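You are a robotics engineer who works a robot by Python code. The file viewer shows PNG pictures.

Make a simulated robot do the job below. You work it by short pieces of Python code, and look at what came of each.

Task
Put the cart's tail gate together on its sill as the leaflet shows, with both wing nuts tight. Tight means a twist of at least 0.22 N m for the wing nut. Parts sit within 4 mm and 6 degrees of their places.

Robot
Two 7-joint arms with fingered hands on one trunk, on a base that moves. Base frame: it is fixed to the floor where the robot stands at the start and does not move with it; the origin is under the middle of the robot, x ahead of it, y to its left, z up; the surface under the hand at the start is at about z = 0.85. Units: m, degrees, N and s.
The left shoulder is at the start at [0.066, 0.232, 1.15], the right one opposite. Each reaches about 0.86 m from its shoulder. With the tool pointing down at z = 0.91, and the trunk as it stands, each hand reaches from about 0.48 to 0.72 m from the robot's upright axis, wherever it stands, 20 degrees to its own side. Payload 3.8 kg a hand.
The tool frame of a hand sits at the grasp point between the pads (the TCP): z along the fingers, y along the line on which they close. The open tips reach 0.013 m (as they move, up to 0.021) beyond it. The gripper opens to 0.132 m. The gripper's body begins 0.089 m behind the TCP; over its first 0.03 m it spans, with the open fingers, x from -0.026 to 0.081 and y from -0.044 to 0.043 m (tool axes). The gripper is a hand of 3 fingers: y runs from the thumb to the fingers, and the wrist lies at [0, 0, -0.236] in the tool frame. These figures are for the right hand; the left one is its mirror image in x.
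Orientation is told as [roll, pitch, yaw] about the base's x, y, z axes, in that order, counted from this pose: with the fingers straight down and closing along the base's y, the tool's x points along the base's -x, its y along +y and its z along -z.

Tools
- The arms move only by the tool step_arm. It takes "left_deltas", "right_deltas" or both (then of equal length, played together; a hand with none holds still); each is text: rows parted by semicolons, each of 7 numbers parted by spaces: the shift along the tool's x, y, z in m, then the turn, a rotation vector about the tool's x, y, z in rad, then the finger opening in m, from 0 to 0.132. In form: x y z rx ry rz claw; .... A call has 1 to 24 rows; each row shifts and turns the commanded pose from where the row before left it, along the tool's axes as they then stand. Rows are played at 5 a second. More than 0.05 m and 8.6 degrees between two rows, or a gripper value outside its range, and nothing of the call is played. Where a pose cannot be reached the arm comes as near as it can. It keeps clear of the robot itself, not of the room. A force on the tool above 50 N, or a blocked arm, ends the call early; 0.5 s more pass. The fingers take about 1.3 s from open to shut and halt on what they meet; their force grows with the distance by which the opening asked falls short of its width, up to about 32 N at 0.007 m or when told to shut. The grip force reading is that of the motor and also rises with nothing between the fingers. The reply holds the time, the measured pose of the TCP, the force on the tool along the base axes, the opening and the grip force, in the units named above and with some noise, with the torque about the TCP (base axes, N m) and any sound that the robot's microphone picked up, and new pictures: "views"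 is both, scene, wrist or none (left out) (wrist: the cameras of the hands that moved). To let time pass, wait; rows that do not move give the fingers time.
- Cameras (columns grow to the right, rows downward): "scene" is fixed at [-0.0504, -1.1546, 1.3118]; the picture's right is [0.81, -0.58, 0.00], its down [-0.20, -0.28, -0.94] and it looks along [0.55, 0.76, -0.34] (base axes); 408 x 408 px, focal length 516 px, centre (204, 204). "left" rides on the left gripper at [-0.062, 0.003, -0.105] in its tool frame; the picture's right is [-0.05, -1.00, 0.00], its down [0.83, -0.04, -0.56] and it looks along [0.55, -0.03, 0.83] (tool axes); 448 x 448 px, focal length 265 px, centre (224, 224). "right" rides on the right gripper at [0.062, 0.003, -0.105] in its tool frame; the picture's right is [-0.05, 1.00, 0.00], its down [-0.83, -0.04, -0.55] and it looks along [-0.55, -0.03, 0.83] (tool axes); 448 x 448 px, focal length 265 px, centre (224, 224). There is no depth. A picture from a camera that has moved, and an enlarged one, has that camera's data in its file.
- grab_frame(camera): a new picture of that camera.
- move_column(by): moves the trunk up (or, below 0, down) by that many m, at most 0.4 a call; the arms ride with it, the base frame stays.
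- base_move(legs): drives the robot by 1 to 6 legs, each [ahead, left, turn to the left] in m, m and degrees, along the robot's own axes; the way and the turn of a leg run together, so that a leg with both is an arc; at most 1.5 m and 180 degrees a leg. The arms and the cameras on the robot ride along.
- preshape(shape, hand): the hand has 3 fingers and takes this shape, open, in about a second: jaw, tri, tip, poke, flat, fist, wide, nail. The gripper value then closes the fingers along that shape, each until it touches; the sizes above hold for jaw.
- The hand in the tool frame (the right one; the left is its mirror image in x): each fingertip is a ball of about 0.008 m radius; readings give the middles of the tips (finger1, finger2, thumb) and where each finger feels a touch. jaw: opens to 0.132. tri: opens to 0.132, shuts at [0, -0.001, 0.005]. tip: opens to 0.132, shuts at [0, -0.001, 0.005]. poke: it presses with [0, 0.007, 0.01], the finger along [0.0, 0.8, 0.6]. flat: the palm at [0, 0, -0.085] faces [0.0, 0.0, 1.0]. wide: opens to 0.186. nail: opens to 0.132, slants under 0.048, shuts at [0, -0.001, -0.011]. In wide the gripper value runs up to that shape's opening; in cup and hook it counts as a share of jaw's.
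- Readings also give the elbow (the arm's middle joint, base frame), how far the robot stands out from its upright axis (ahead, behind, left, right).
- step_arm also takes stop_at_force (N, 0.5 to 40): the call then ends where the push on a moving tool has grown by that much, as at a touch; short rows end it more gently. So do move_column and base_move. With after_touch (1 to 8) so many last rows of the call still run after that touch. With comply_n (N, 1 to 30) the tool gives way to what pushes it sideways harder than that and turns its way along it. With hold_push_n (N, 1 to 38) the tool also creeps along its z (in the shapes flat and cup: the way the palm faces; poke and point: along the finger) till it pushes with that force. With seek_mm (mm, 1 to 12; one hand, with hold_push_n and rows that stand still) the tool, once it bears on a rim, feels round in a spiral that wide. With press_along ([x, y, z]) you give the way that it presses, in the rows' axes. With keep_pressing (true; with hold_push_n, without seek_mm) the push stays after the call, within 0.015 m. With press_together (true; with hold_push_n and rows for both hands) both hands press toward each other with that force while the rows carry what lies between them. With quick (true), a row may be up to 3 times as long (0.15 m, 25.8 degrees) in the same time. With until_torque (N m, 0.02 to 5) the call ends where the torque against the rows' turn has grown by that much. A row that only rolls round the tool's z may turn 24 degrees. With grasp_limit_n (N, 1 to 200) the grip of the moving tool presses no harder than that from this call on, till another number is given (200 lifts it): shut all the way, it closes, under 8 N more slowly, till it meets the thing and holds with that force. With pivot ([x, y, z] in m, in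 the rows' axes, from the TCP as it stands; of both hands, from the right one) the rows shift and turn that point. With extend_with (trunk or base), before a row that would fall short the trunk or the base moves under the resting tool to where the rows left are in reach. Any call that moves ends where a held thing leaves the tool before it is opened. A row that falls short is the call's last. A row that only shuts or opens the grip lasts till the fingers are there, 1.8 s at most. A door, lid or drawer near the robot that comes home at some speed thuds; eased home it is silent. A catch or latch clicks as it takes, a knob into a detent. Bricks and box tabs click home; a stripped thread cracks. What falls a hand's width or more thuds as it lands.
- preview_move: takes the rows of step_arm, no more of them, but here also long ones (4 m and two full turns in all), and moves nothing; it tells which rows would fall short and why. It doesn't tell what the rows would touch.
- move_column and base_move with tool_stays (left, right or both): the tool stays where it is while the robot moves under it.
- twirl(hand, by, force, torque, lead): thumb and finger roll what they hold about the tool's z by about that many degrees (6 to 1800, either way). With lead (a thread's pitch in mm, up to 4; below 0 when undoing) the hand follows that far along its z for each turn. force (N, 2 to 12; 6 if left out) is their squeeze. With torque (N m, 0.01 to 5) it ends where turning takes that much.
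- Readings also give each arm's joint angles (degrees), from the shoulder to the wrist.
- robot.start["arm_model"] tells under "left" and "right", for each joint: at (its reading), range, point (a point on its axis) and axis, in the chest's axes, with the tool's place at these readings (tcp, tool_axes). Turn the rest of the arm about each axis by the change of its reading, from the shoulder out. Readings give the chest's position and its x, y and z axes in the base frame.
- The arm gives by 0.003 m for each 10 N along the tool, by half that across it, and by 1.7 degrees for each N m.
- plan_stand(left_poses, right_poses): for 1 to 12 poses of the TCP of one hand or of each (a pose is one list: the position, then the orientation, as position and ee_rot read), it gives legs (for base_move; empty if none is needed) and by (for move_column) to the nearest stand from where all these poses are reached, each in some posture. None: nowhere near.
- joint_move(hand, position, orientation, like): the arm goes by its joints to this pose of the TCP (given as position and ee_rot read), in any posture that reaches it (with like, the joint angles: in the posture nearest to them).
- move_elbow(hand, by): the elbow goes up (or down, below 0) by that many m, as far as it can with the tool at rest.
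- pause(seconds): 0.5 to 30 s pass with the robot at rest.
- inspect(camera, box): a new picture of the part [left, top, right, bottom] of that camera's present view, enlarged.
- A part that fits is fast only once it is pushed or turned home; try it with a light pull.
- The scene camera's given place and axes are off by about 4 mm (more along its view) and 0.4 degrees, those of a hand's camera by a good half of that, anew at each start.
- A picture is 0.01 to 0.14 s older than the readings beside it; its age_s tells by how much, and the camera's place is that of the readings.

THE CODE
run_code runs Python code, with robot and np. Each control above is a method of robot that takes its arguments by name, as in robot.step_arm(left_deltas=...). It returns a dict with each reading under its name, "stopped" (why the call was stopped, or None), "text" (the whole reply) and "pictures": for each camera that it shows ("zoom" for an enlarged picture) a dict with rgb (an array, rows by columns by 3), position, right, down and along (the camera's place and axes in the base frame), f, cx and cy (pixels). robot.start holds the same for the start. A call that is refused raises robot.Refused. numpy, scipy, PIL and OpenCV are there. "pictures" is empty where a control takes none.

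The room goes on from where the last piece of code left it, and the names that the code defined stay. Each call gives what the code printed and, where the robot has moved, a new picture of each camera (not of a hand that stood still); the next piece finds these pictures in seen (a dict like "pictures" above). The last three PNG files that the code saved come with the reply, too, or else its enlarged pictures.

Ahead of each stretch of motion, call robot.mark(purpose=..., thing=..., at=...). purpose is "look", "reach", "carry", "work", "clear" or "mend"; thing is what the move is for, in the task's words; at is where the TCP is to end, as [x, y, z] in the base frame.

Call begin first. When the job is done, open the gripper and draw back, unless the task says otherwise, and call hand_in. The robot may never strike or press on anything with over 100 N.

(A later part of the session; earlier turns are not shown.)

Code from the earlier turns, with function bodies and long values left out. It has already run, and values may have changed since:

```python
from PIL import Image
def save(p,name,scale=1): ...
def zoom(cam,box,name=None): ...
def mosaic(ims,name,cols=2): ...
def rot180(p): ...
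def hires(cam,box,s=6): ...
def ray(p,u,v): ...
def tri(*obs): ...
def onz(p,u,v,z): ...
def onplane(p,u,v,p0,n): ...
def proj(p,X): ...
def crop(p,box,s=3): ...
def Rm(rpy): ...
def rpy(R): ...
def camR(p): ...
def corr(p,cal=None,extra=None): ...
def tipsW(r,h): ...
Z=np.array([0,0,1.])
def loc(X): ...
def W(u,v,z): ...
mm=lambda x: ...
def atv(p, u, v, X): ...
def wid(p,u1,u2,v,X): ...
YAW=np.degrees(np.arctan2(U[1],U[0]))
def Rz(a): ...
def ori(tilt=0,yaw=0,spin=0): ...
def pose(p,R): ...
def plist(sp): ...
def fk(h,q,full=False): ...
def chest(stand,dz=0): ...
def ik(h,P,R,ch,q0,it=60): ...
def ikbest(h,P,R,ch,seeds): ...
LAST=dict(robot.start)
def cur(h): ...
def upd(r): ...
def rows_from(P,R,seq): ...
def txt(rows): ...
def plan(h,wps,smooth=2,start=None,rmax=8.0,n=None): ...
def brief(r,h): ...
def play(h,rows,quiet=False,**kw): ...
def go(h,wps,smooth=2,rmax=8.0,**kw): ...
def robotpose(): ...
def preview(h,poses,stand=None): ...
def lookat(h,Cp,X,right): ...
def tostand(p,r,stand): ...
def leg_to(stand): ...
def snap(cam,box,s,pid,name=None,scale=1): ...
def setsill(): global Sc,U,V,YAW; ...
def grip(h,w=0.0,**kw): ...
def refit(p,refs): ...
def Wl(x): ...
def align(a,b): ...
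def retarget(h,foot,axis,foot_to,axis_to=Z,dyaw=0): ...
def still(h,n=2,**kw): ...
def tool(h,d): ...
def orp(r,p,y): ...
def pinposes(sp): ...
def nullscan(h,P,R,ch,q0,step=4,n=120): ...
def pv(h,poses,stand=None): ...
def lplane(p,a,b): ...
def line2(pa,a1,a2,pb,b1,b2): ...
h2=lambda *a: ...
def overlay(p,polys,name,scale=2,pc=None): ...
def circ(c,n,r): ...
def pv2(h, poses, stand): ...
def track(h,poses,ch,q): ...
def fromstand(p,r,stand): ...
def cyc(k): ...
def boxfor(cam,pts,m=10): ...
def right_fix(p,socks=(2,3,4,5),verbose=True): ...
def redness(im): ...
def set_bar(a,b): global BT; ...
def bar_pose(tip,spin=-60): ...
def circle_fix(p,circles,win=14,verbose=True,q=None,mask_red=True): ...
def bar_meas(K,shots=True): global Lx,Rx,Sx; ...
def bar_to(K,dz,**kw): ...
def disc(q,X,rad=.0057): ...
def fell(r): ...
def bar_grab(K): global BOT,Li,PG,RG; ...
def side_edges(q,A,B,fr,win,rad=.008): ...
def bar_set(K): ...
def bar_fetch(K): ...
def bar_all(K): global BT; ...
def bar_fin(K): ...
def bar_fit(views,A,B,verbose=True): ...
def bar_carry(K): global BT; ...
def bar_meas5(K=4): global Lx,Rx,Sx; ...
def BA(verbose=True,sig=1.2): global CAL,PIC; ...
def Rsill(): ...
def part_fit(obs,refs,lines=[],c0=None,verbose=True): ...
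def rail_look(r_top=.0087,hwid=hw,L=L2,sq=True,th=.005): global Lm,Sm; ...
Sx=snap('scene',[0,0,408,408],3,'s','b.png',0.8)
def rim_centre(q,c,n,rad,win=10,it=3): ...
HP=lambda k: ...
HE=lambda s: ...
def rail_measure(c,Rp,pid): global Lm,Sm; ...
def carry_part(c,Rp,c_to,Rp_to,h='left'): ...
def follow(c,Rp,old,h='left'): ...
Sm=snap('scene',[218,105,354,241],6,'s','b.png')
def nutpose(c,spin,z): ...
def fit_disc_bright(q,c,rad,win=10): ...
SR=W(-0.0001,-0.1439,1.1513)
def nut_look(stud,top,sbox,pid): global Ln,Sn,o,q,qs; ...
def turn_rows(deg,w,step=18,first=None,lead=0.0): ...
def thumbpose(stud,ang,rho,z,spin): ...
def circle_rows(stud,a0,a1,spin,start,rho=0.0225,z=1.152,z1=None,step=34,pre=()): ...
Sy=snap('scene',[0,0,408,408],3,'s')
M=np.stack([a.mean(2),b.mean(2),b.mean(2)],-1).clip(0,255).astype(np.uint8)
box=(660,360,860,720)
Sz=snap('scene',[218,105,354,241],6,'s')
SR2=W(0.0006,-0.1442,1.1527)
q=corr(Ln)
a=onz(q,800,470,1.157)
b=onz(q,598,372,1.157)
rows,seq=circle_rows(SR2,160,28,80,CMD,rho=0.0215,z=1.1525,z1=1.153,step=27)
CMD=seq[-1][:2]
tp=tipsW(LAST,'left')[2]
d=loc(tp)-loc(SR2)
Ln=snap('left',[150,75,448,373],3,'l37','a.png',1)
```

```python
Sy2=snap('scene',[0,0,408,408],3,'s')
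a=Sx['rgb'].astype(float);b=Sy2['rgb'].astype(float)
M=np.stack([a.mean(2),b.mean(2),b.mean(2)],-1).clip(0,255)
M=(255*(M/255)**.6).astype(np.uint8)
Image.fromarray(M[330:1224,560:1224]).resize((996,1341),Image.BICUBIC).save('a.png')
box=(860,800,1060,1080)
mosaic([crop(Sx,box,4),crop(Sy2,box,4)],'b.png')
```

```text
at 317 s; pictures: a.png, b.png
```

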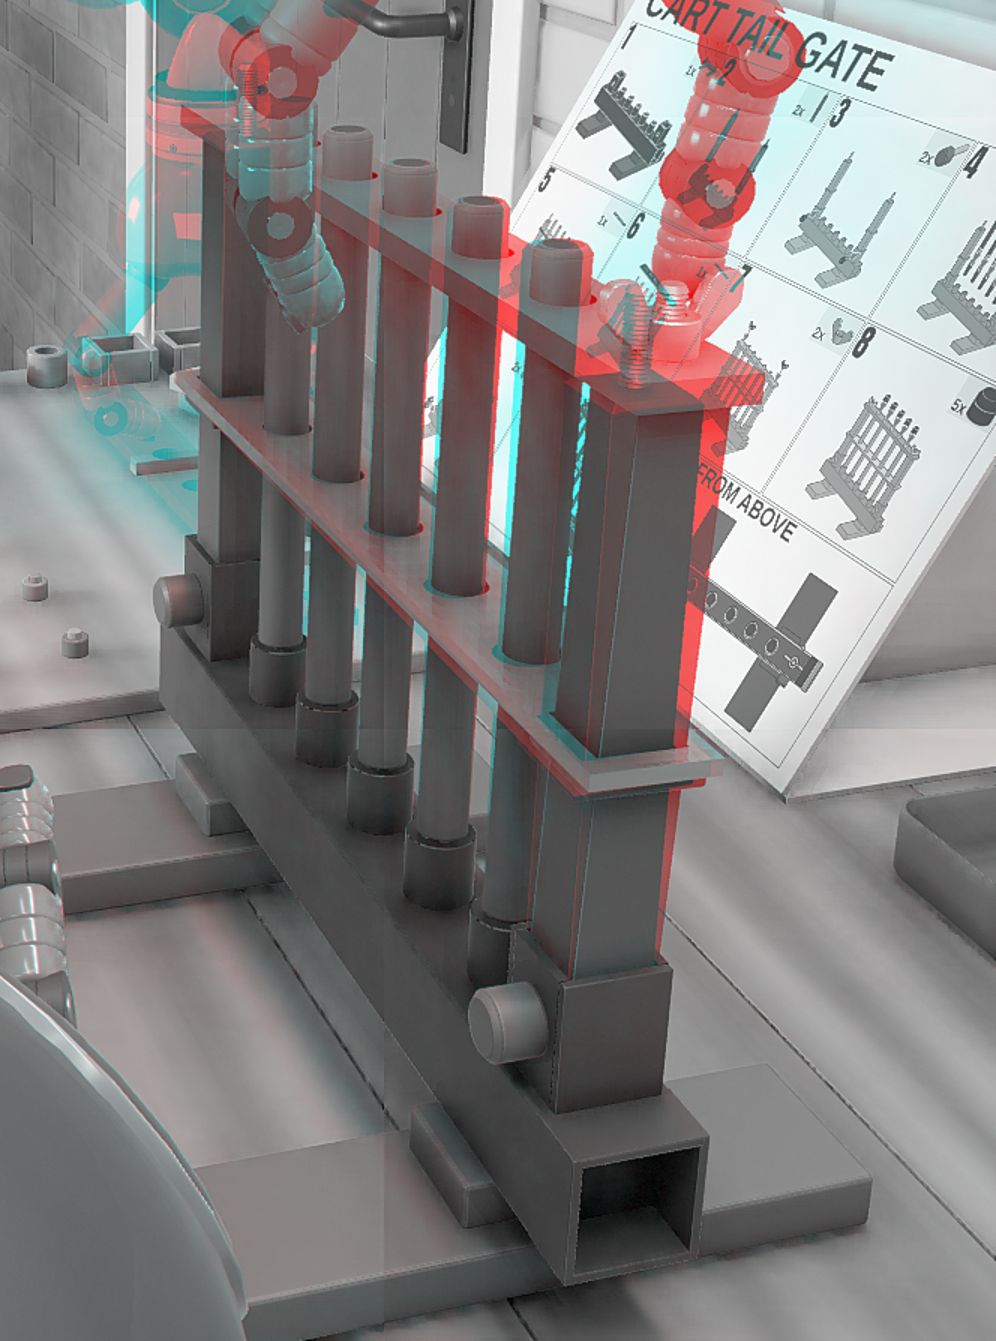

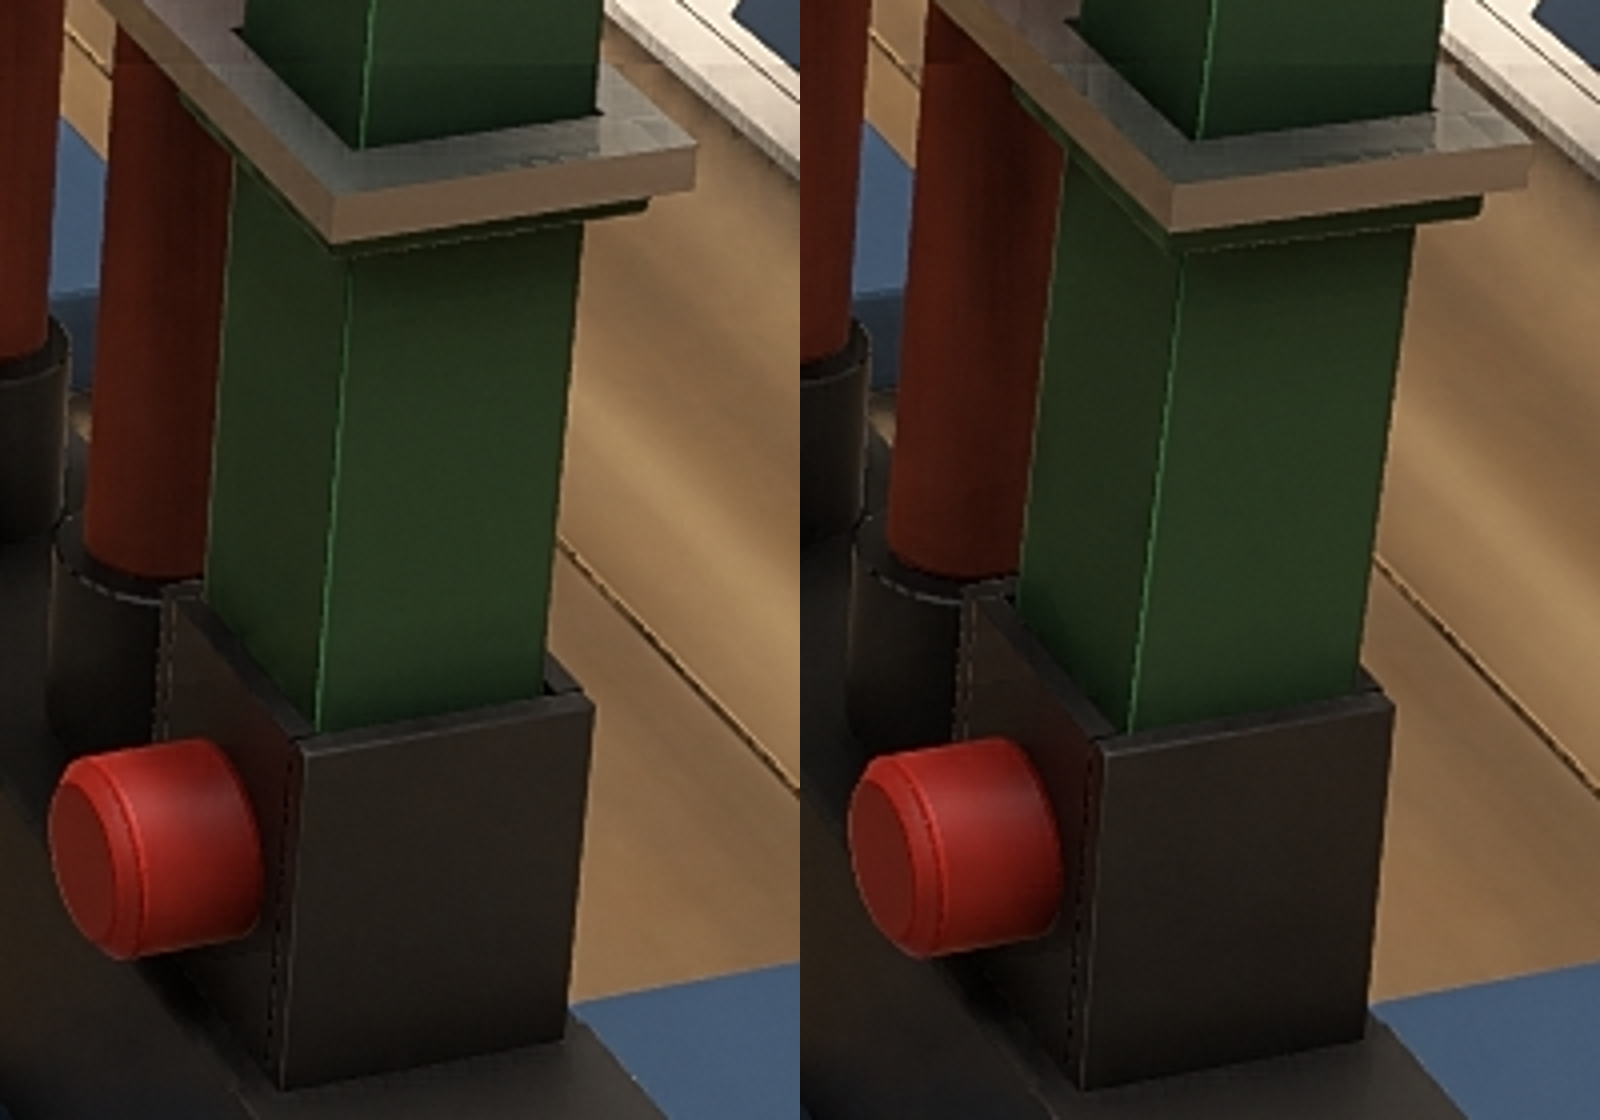

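```python
q=corr(Ln);hub=onz(q,463,452,1.1445);b=onz(q,375,508,1.156);d=loc(hub)-loc(b);wa=np.degrees(np.arctan2(d[1],d[0]));print('hub',mm(loc(hub)),'wing',wa)
S_=180+wa
NY=0.0025
Ph,Rh=nutpose(W(0.002,-0.145,0),S_,1.182)
robot.mark(purpose='reach',thing='wing nut',at=[float(x) for x in nutpose(SR,S_,1.150)[0]])
p1=thumbpose(SR2,42,0.024,1.158,80);p2=thumbpose(SR2,44,0.025,1.178,80)
wps=[(*p1,0.08,0.006),(*p2,0.08,0.012),(Ph,Rh,0.026,0.02)]
rows,seq=plan('left',wps,smooth=1,rmax=16,start=CMD)
print(len(rows),[(int(mm(loc(p))[2]),round(np.degrees(r_[5]))) for (p,_,_),r_ in zip(seq,rows)])
print(pv('left',[(p,r_) for p,r_,w in seq[::2]]+[nutpose(SR,S_,1.149)]))
```

```text
hub [   7.  -146.9 1144.5] wing 4.853312581376367
11 [(1159, 0), (1164, 0), (1174, 0), (1182, -5), (1182, -15), (1182, -15), (1182, -15), (1182, -15), (1182, -15), (1182, -15), (1182, -7)]
every row is in reach
at 317 s; pictures: scene
```

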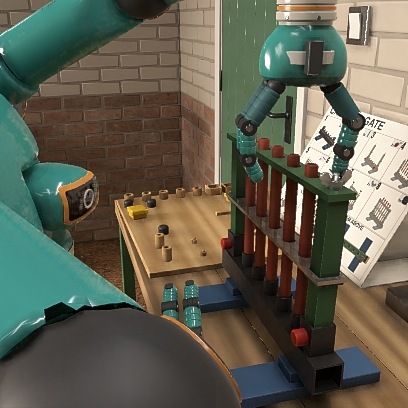

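```python
r=play('left',rows,quick=True)
Ln=snap('left',[150,75,299,299],3,'l38','a.png',1.5);Sn=snap('scene',[295,135,363,203],6,'s','b.png',2.5)
```

```text
t 319.2 stop None left loc [   1.5 -142.9 1181.5] rpy [  -0.3    0.  -174.8] w 0.03 gf 2.9 F(uvz) [-0.3 -0.  -0.7] T [0. 0. 0.] q [136.4, -0.5, -97.4, 25.4, -45.1, 101.0, 150.2]
    left joints allow a turn about the tool's z of : [320.0, -20.0]
at 319 s; pictures: scene, left, a.png, b.png
```

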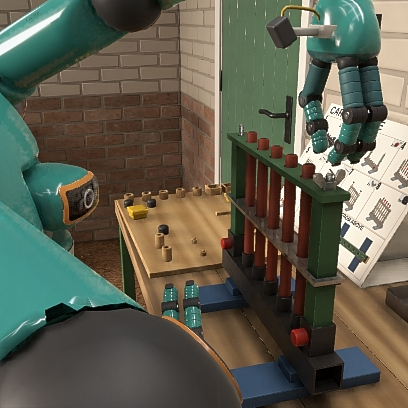

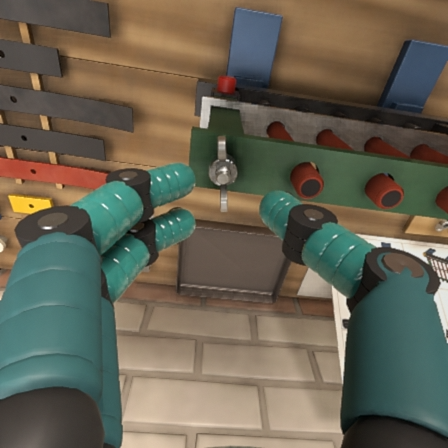

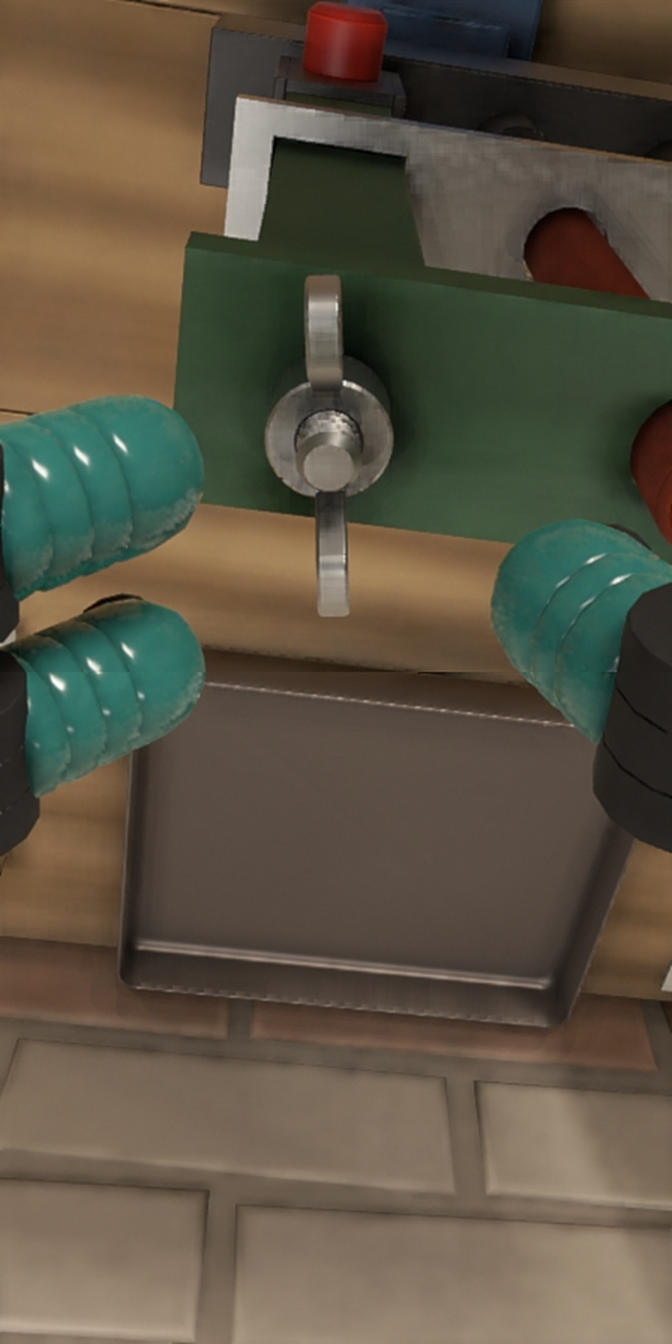

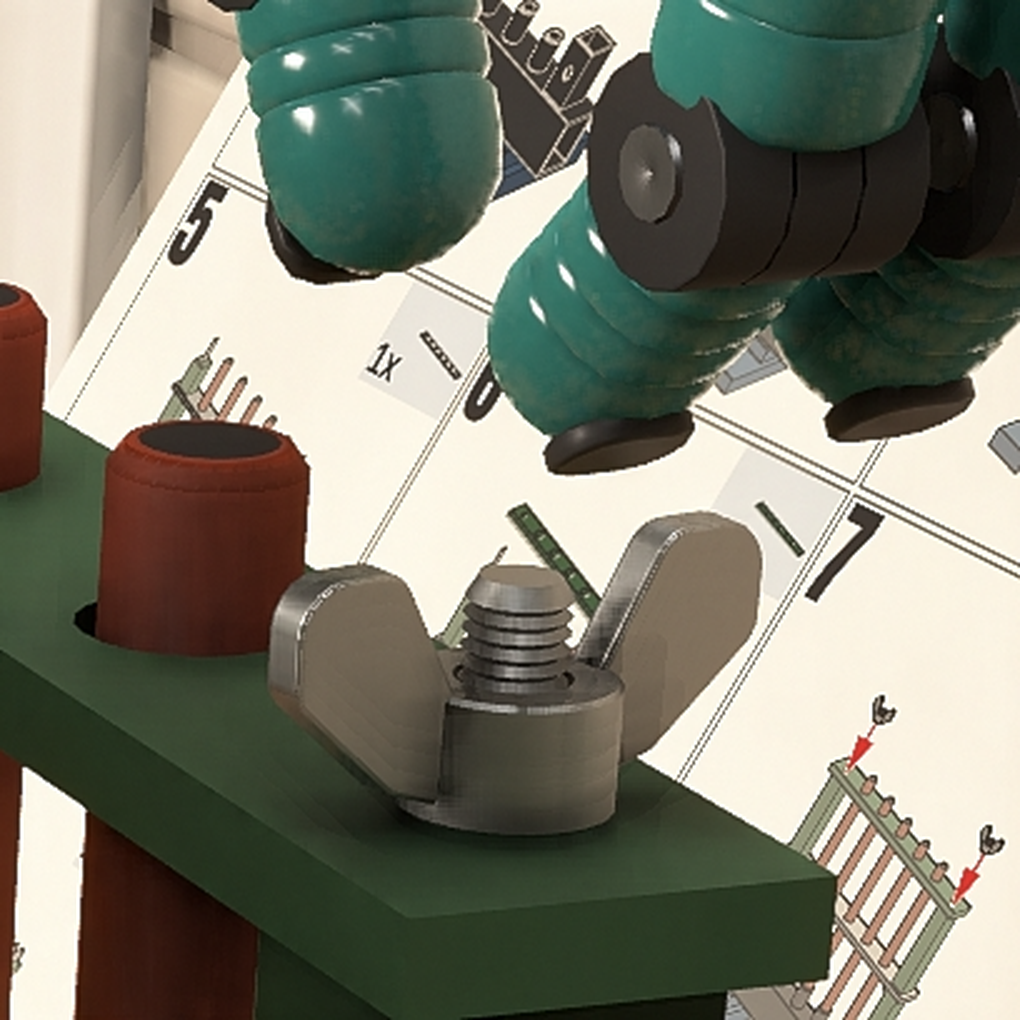

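```python
q=corr(Ln);hub=onz(q,329/1.5,438/1.5,1.1438);a=onz(q,323/1.5,318/1.5,1.156);b=onz(q,334/1.5,598/1.5,1.156);d=loc(b)-loc(a);wa=np.degrees(np.arctan2(d[1],d[0]));print('hub',mm(loc(hub)),'wing',wa)
S_=min(180+wa,188)
Pg,Rg=nutpose(hub,S_,1.1497)
r=go('left',[(Pg+0.010*Z,Rg,0.024,0.007),(Pg,Rg,0.022,0.004)],smooth=1,stop_at_force=3)
Ln=snap('left',[150,150,299,299],3,'l39','a.png',2);Sn=snap('scene',[295,135,363,203],6,'s','b.png',2.5)
```

```text
hub [   0.1 -143.4 1143.8] wing 10.098835056066465
t 321.0 stop None left loc [   0.7 -140.9 1148.8] rpy [   0.     0.  -172.3] w 0.0227 gf 0.1 F(uvz) [ 0.6 -0.2 -0.2] T [ 0.02  0.03 -0.03] q [134.8, 4.4, -98.0, 38.8, -45.3, 93.2, 157.7]
    left joints allow a turn about the tool's z of : [330.0, -20.0]
at 321 s; pictures: scene, left, a.png, b.png
```

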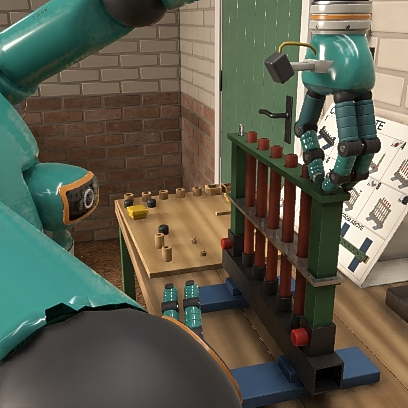

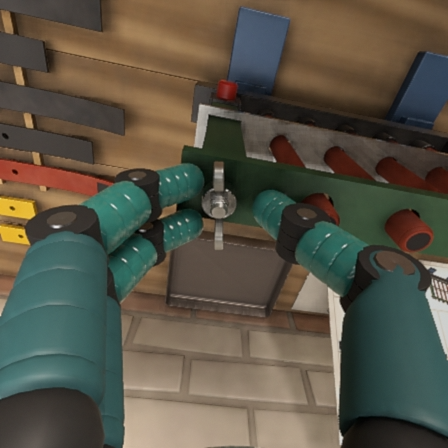

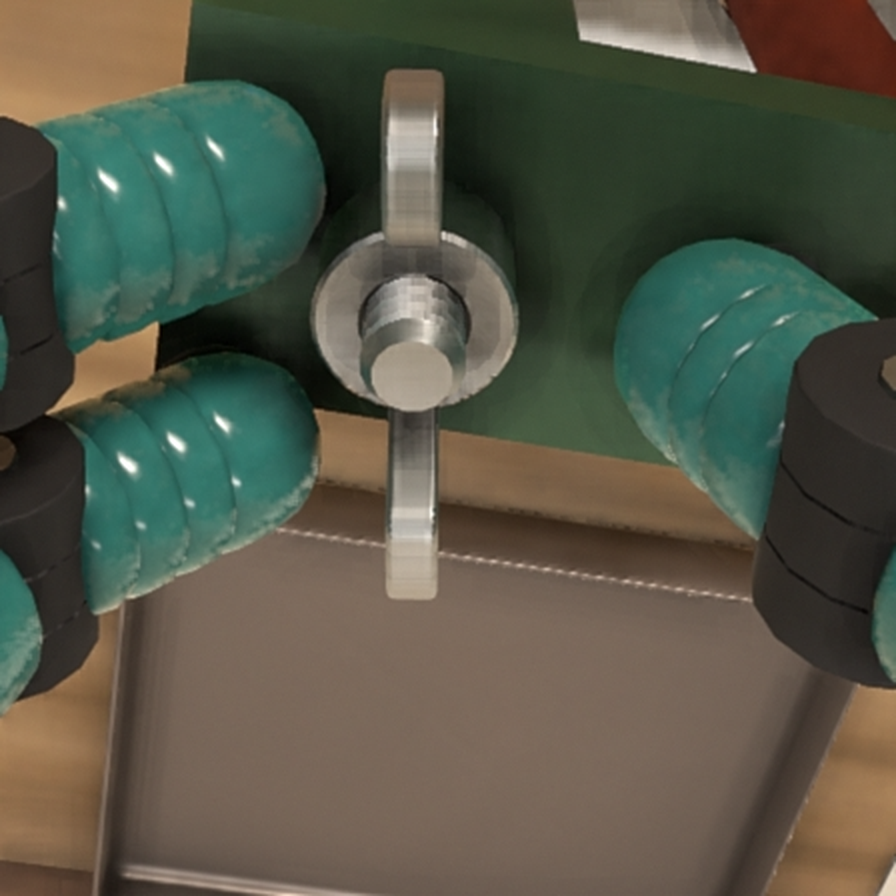

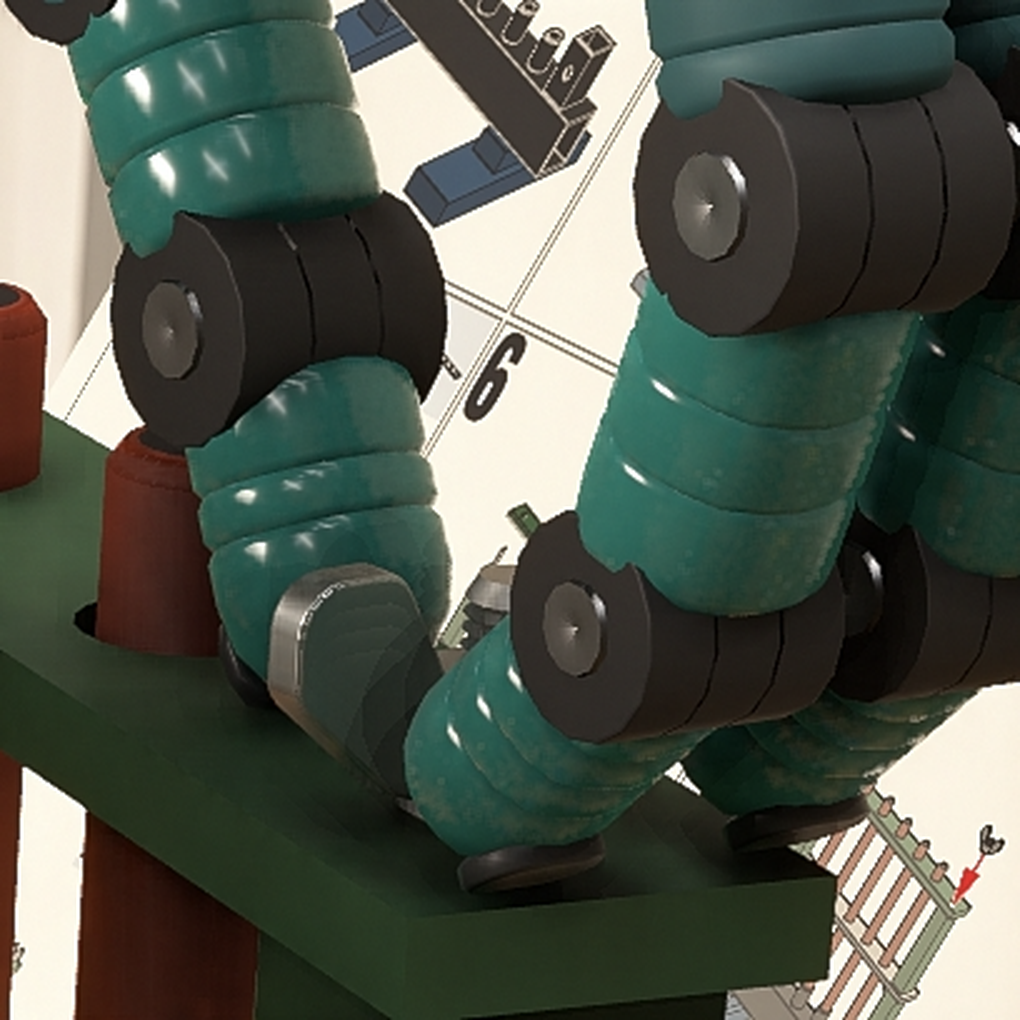

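```python
robot.mark(purpose='work',thing='wing nut',at=[float(x) for x in cur('left')[0]])
r=play('left',[[-0.0009,0.0008,0,0,0,0,0.012],[0,0,0,0,0,0,0.0]],grasp_limit_n=26)
print(LAST['left_fingertips'])
Ln=snap('left',[150,150,299,299],3,'l40','a.png',2);Sn=snap('scene',[295,135,363,203],6,'s','b.png',2.5)
r0=robot.grab_frame(camera='left');print({k:v for k,v in r0.items() if k!='pictures'})
```

```text
t 322.5 stop None left loc [  -0.4 -140.7 1147.3] rpy [   0.     0.  -172.4] w 0.0082 gf 25.8 F(uvz) [0.  0.2 0.5] T [-0.01  0.02 -0.05] q [134.9, 4.5, -97.9, 39.2, -45.3, 93.0, 157.9]
    left_touch : [[-0.0116, 0.0071, 0.0051], [0.0106, 0.0057, 0.004], [-0.0007, -0.0039, 0.0042]]
    left joints allow a turn about the tool's z of : [330.0, -20.0]
[[-0.0117, 0.0113, 0.0049], [0.0123, 0.0113, 0.0036], [0.0003, -0.0091, 0.0032]]
{'stopped': None, 'text': 'taken', 'taken': ''}
at 323 s; pictures: scene, left, a.png, b.png
```

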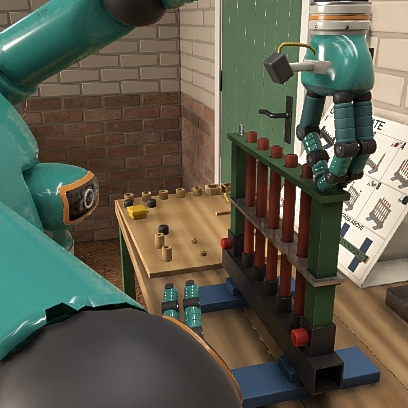

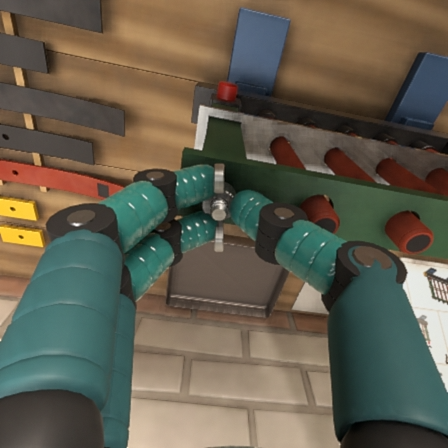

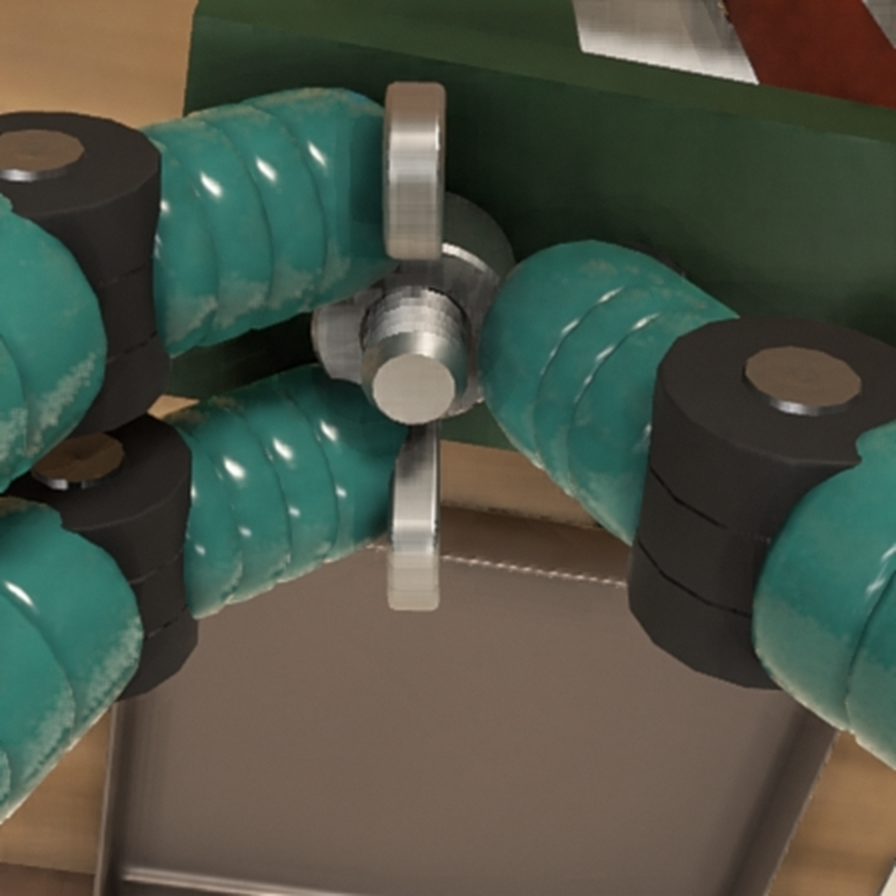

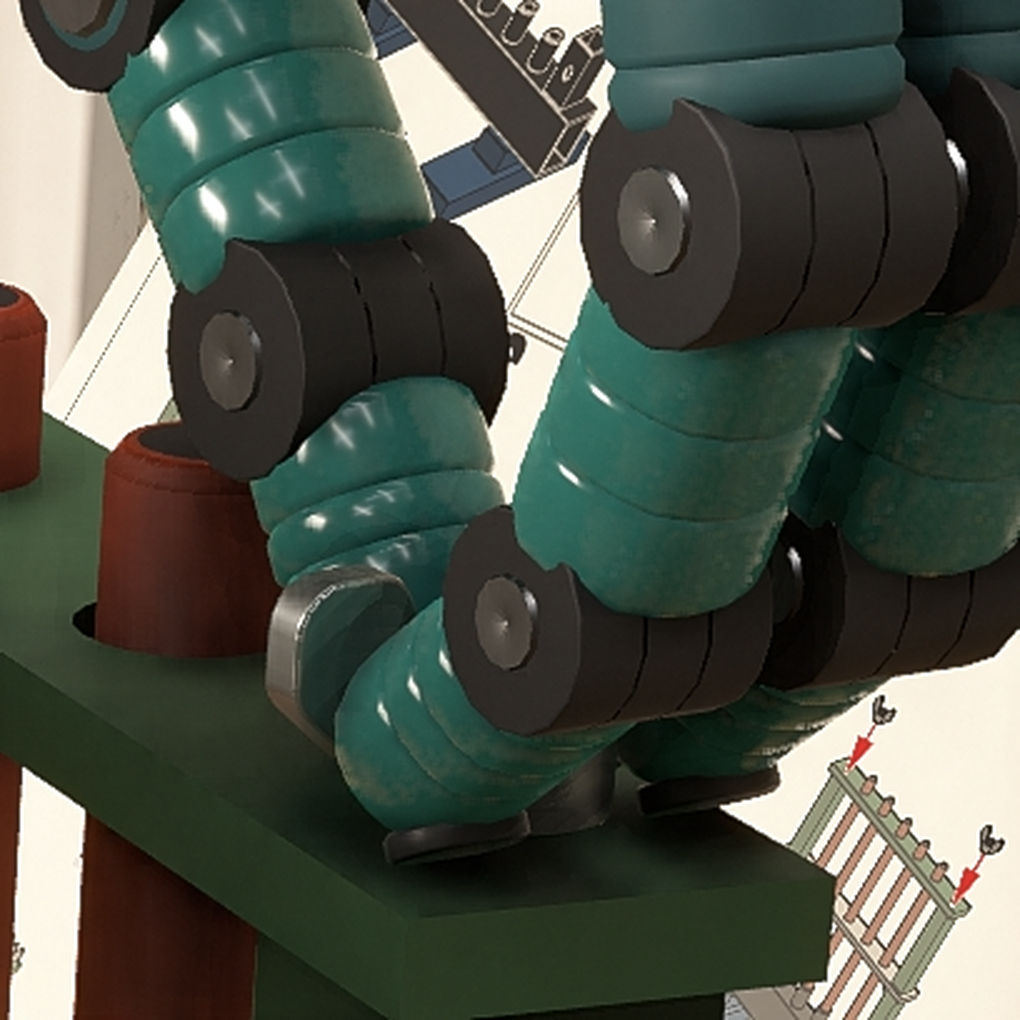

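```python
PV=[-0.001,0.0036,0]
s0=rpy(Rz(-YAW)@cur('left')[1])[2]
rows=turn_rows(220,0.0,step=10);rows[0][2]=-0.0005
r=play('left',rows,pivot=PV,until_torque=0.2)
print('turned',(s0-rpy(Rz(-YAW)@cur('left')[1])[2])%360,LAST['left_fingertips'])
Ln=snap('left',[150,150,299,299],3,'l41','a.png',2);Sn=snap('scene',[295,135,363,203],6,'s','b.png',2.5)
```

```text
t 327.1 stop stopped in row 19 (left hand): the torque grew by the amount asked; the commanded pose is now the measured one left loc [  -2.2 -148.1 1151.7] rpy [-0.1  0.   8.4] w 0.005 gf 26.4 F(uvz) [-1.7  1.9 -0.5] T [-0.04  0.    0.11] q [129.2, 2.4, -79.9, 35.5, -63.7, 99.8, -18.5]
    left_touch : [[-0.0133, 0.0074, 0.0051], [0.0104, -0.0005, 0.0027], [-0.0018, -0.0044, 0.0056]]
    left joints allow a turn about the tool's z of : [150.0, -200.0]
    stopped in row 19 (left hand) : the torque grew by the amount asked; the commanded pose is now the measured one
turned 179.2 [[-0.0117, 0.0113, 0.0049], [0.0125, 0.0049, 0.0026], [-0.0002, -0.0046, 0.001]]
at 327 s; pictures: scene, left, a.png, b.png
```

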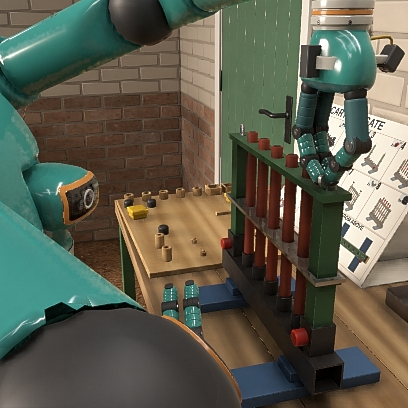

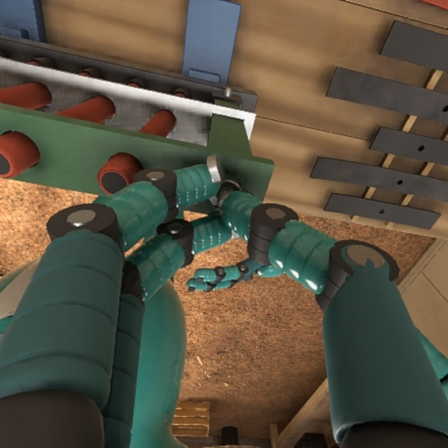

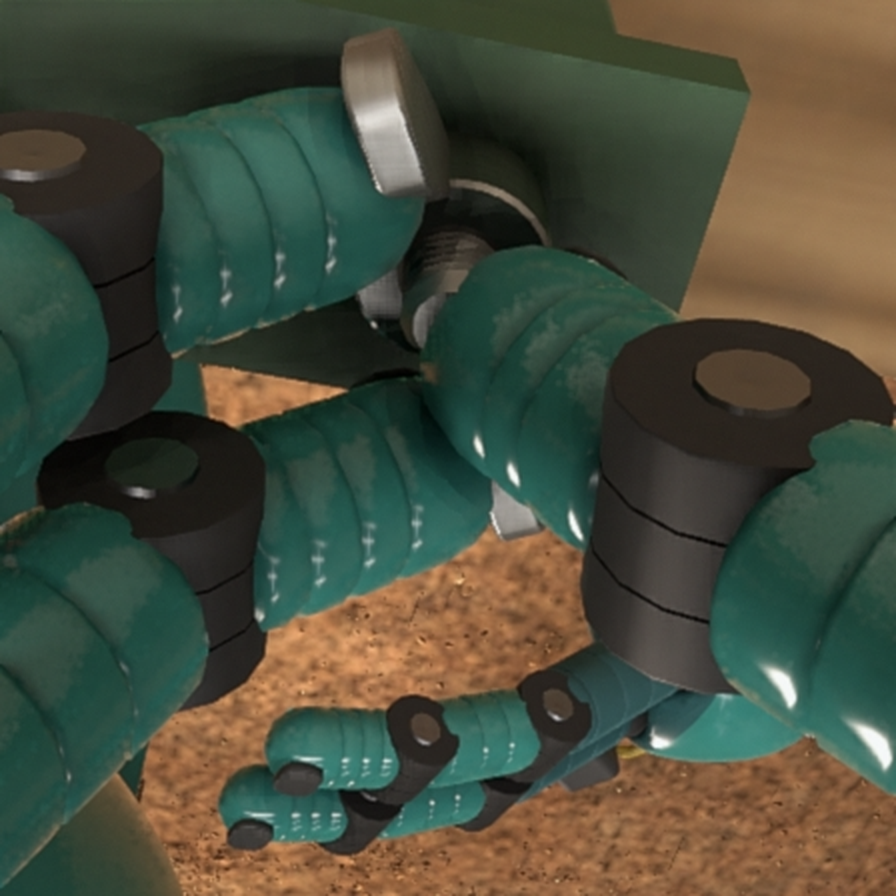

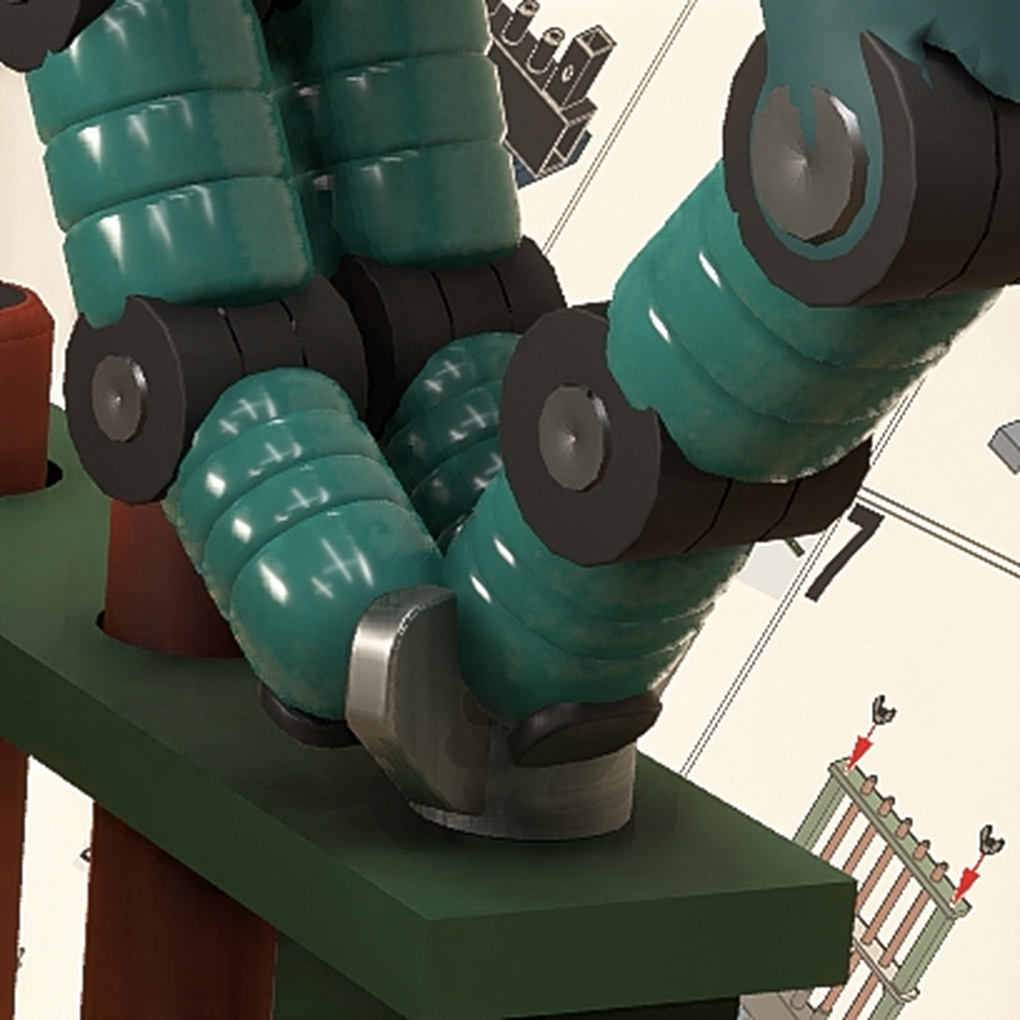

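```python
q=corr(Ln);P,R=cur('left');qs=corr(Sn)
hub=onz(q,453/2,268/2,1.1432);a=onz(q,376/2,105/2,1.1552);b=onz(q,515/2,518/2,1.1552)
print('hub',mm(loc(hub)),'tool',mm(R.T@(hub-P)));print(mm(R.T@(a-P)),mm(R.T@(b-P)));e=R.T@(b-a);print('e',np.degrees(np.arctan2(e[1],e[0])))
d=loc(b)-loc(a);print('wing dir',np.degrees(np.arctan2(d[1],d[0])))
polys=[(circ(hub,Z,.008),(255,0,0)),(circ(hub-.01*Z,Z,.008),(255,255,0)),([a,b],(0,255,255))]
overlay(Ln,polys,'a.png',2,q);overlay(Sn,polys,'b.png',2.5,qs);pass
```

```text
hub [   2.4 -146.  1143.2] tool [-4.9  1.4  8.5]
[-23.    7.5  -3.5] [10.5 -4.3 -3.5]
e -19.408297184013914
wing dir -152.19972766266707
at 327 s; pictures: a.png, b.png
```

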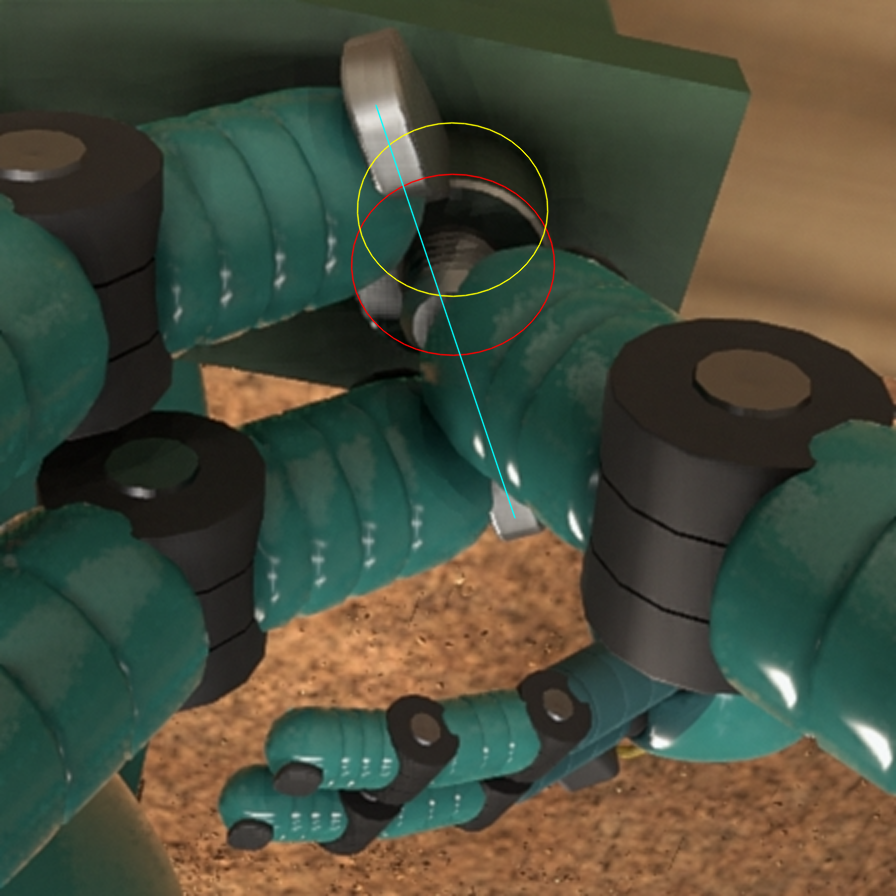

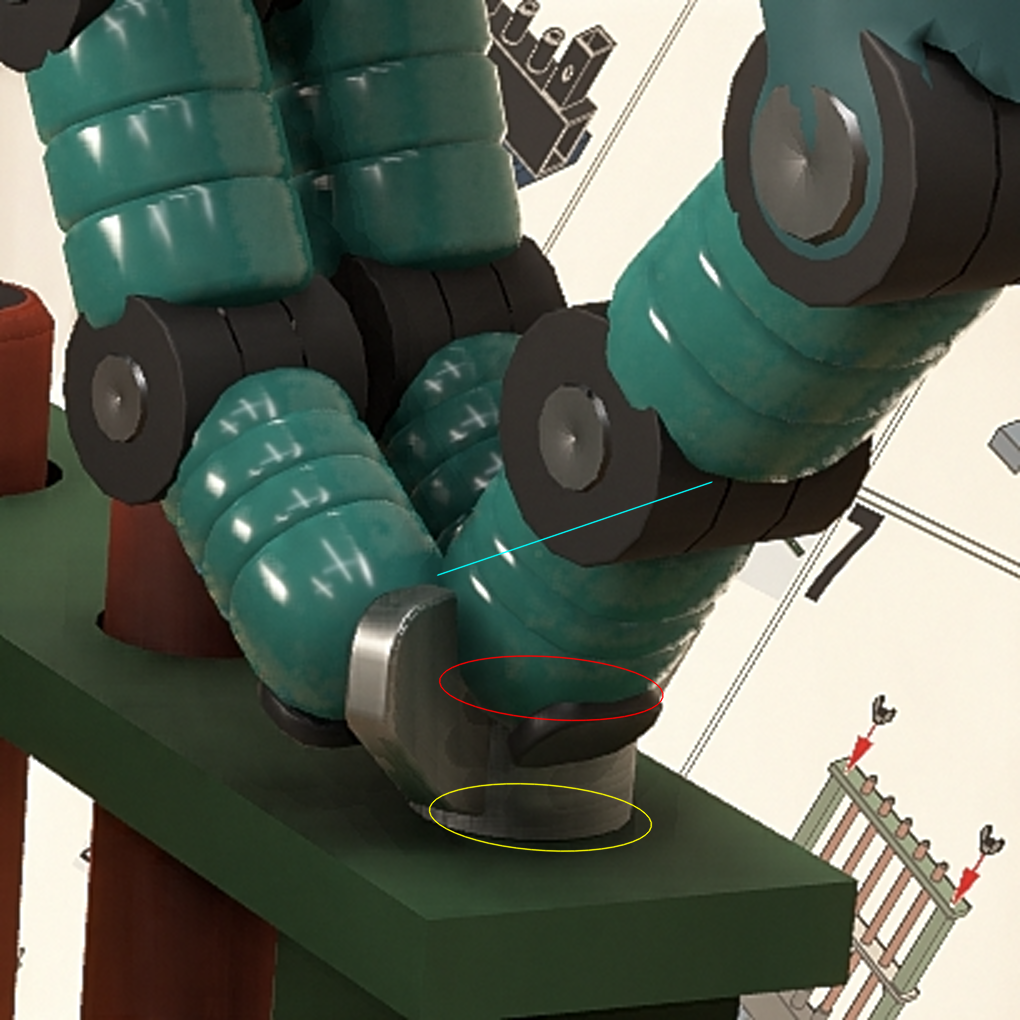

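```python
r=play('left',[[0,0,0,0,0,0,0.019],[0.0018,0.0018,0,0,0,np.radians(4),0.019]],grasp_limit_n=200)
print(LAST['left_fingertips'])
Ln=snap('left',[150,150,299,299],3,'l42','a.png',2);Sn=snap('scene',[295,135,363,203],6,'s','b.png',2.5)
```

```text
t 328.8 stop None left loc [  -5.  -146.8 1153.1] rpy [-0.1 -0.1  4.4] w 0.0192 gf 0.1 F(uvz) [-0.   0.1  0. ] T [ 0.04  0.01 -0.01] q [129.1, 3.2, -79.5, 37.5, -64.0, 99.6, -21.2]
    left joints allow a turn about the tool's z of : [150.0, -200.0]
[[-0.0122, 0.0186, 0.0051], [0.0129, 0.0179, 0.0057], [-0.0003, -0.0192, 0.0039]]
at 329 s; pictures: scene, left, a.png, b.png
```

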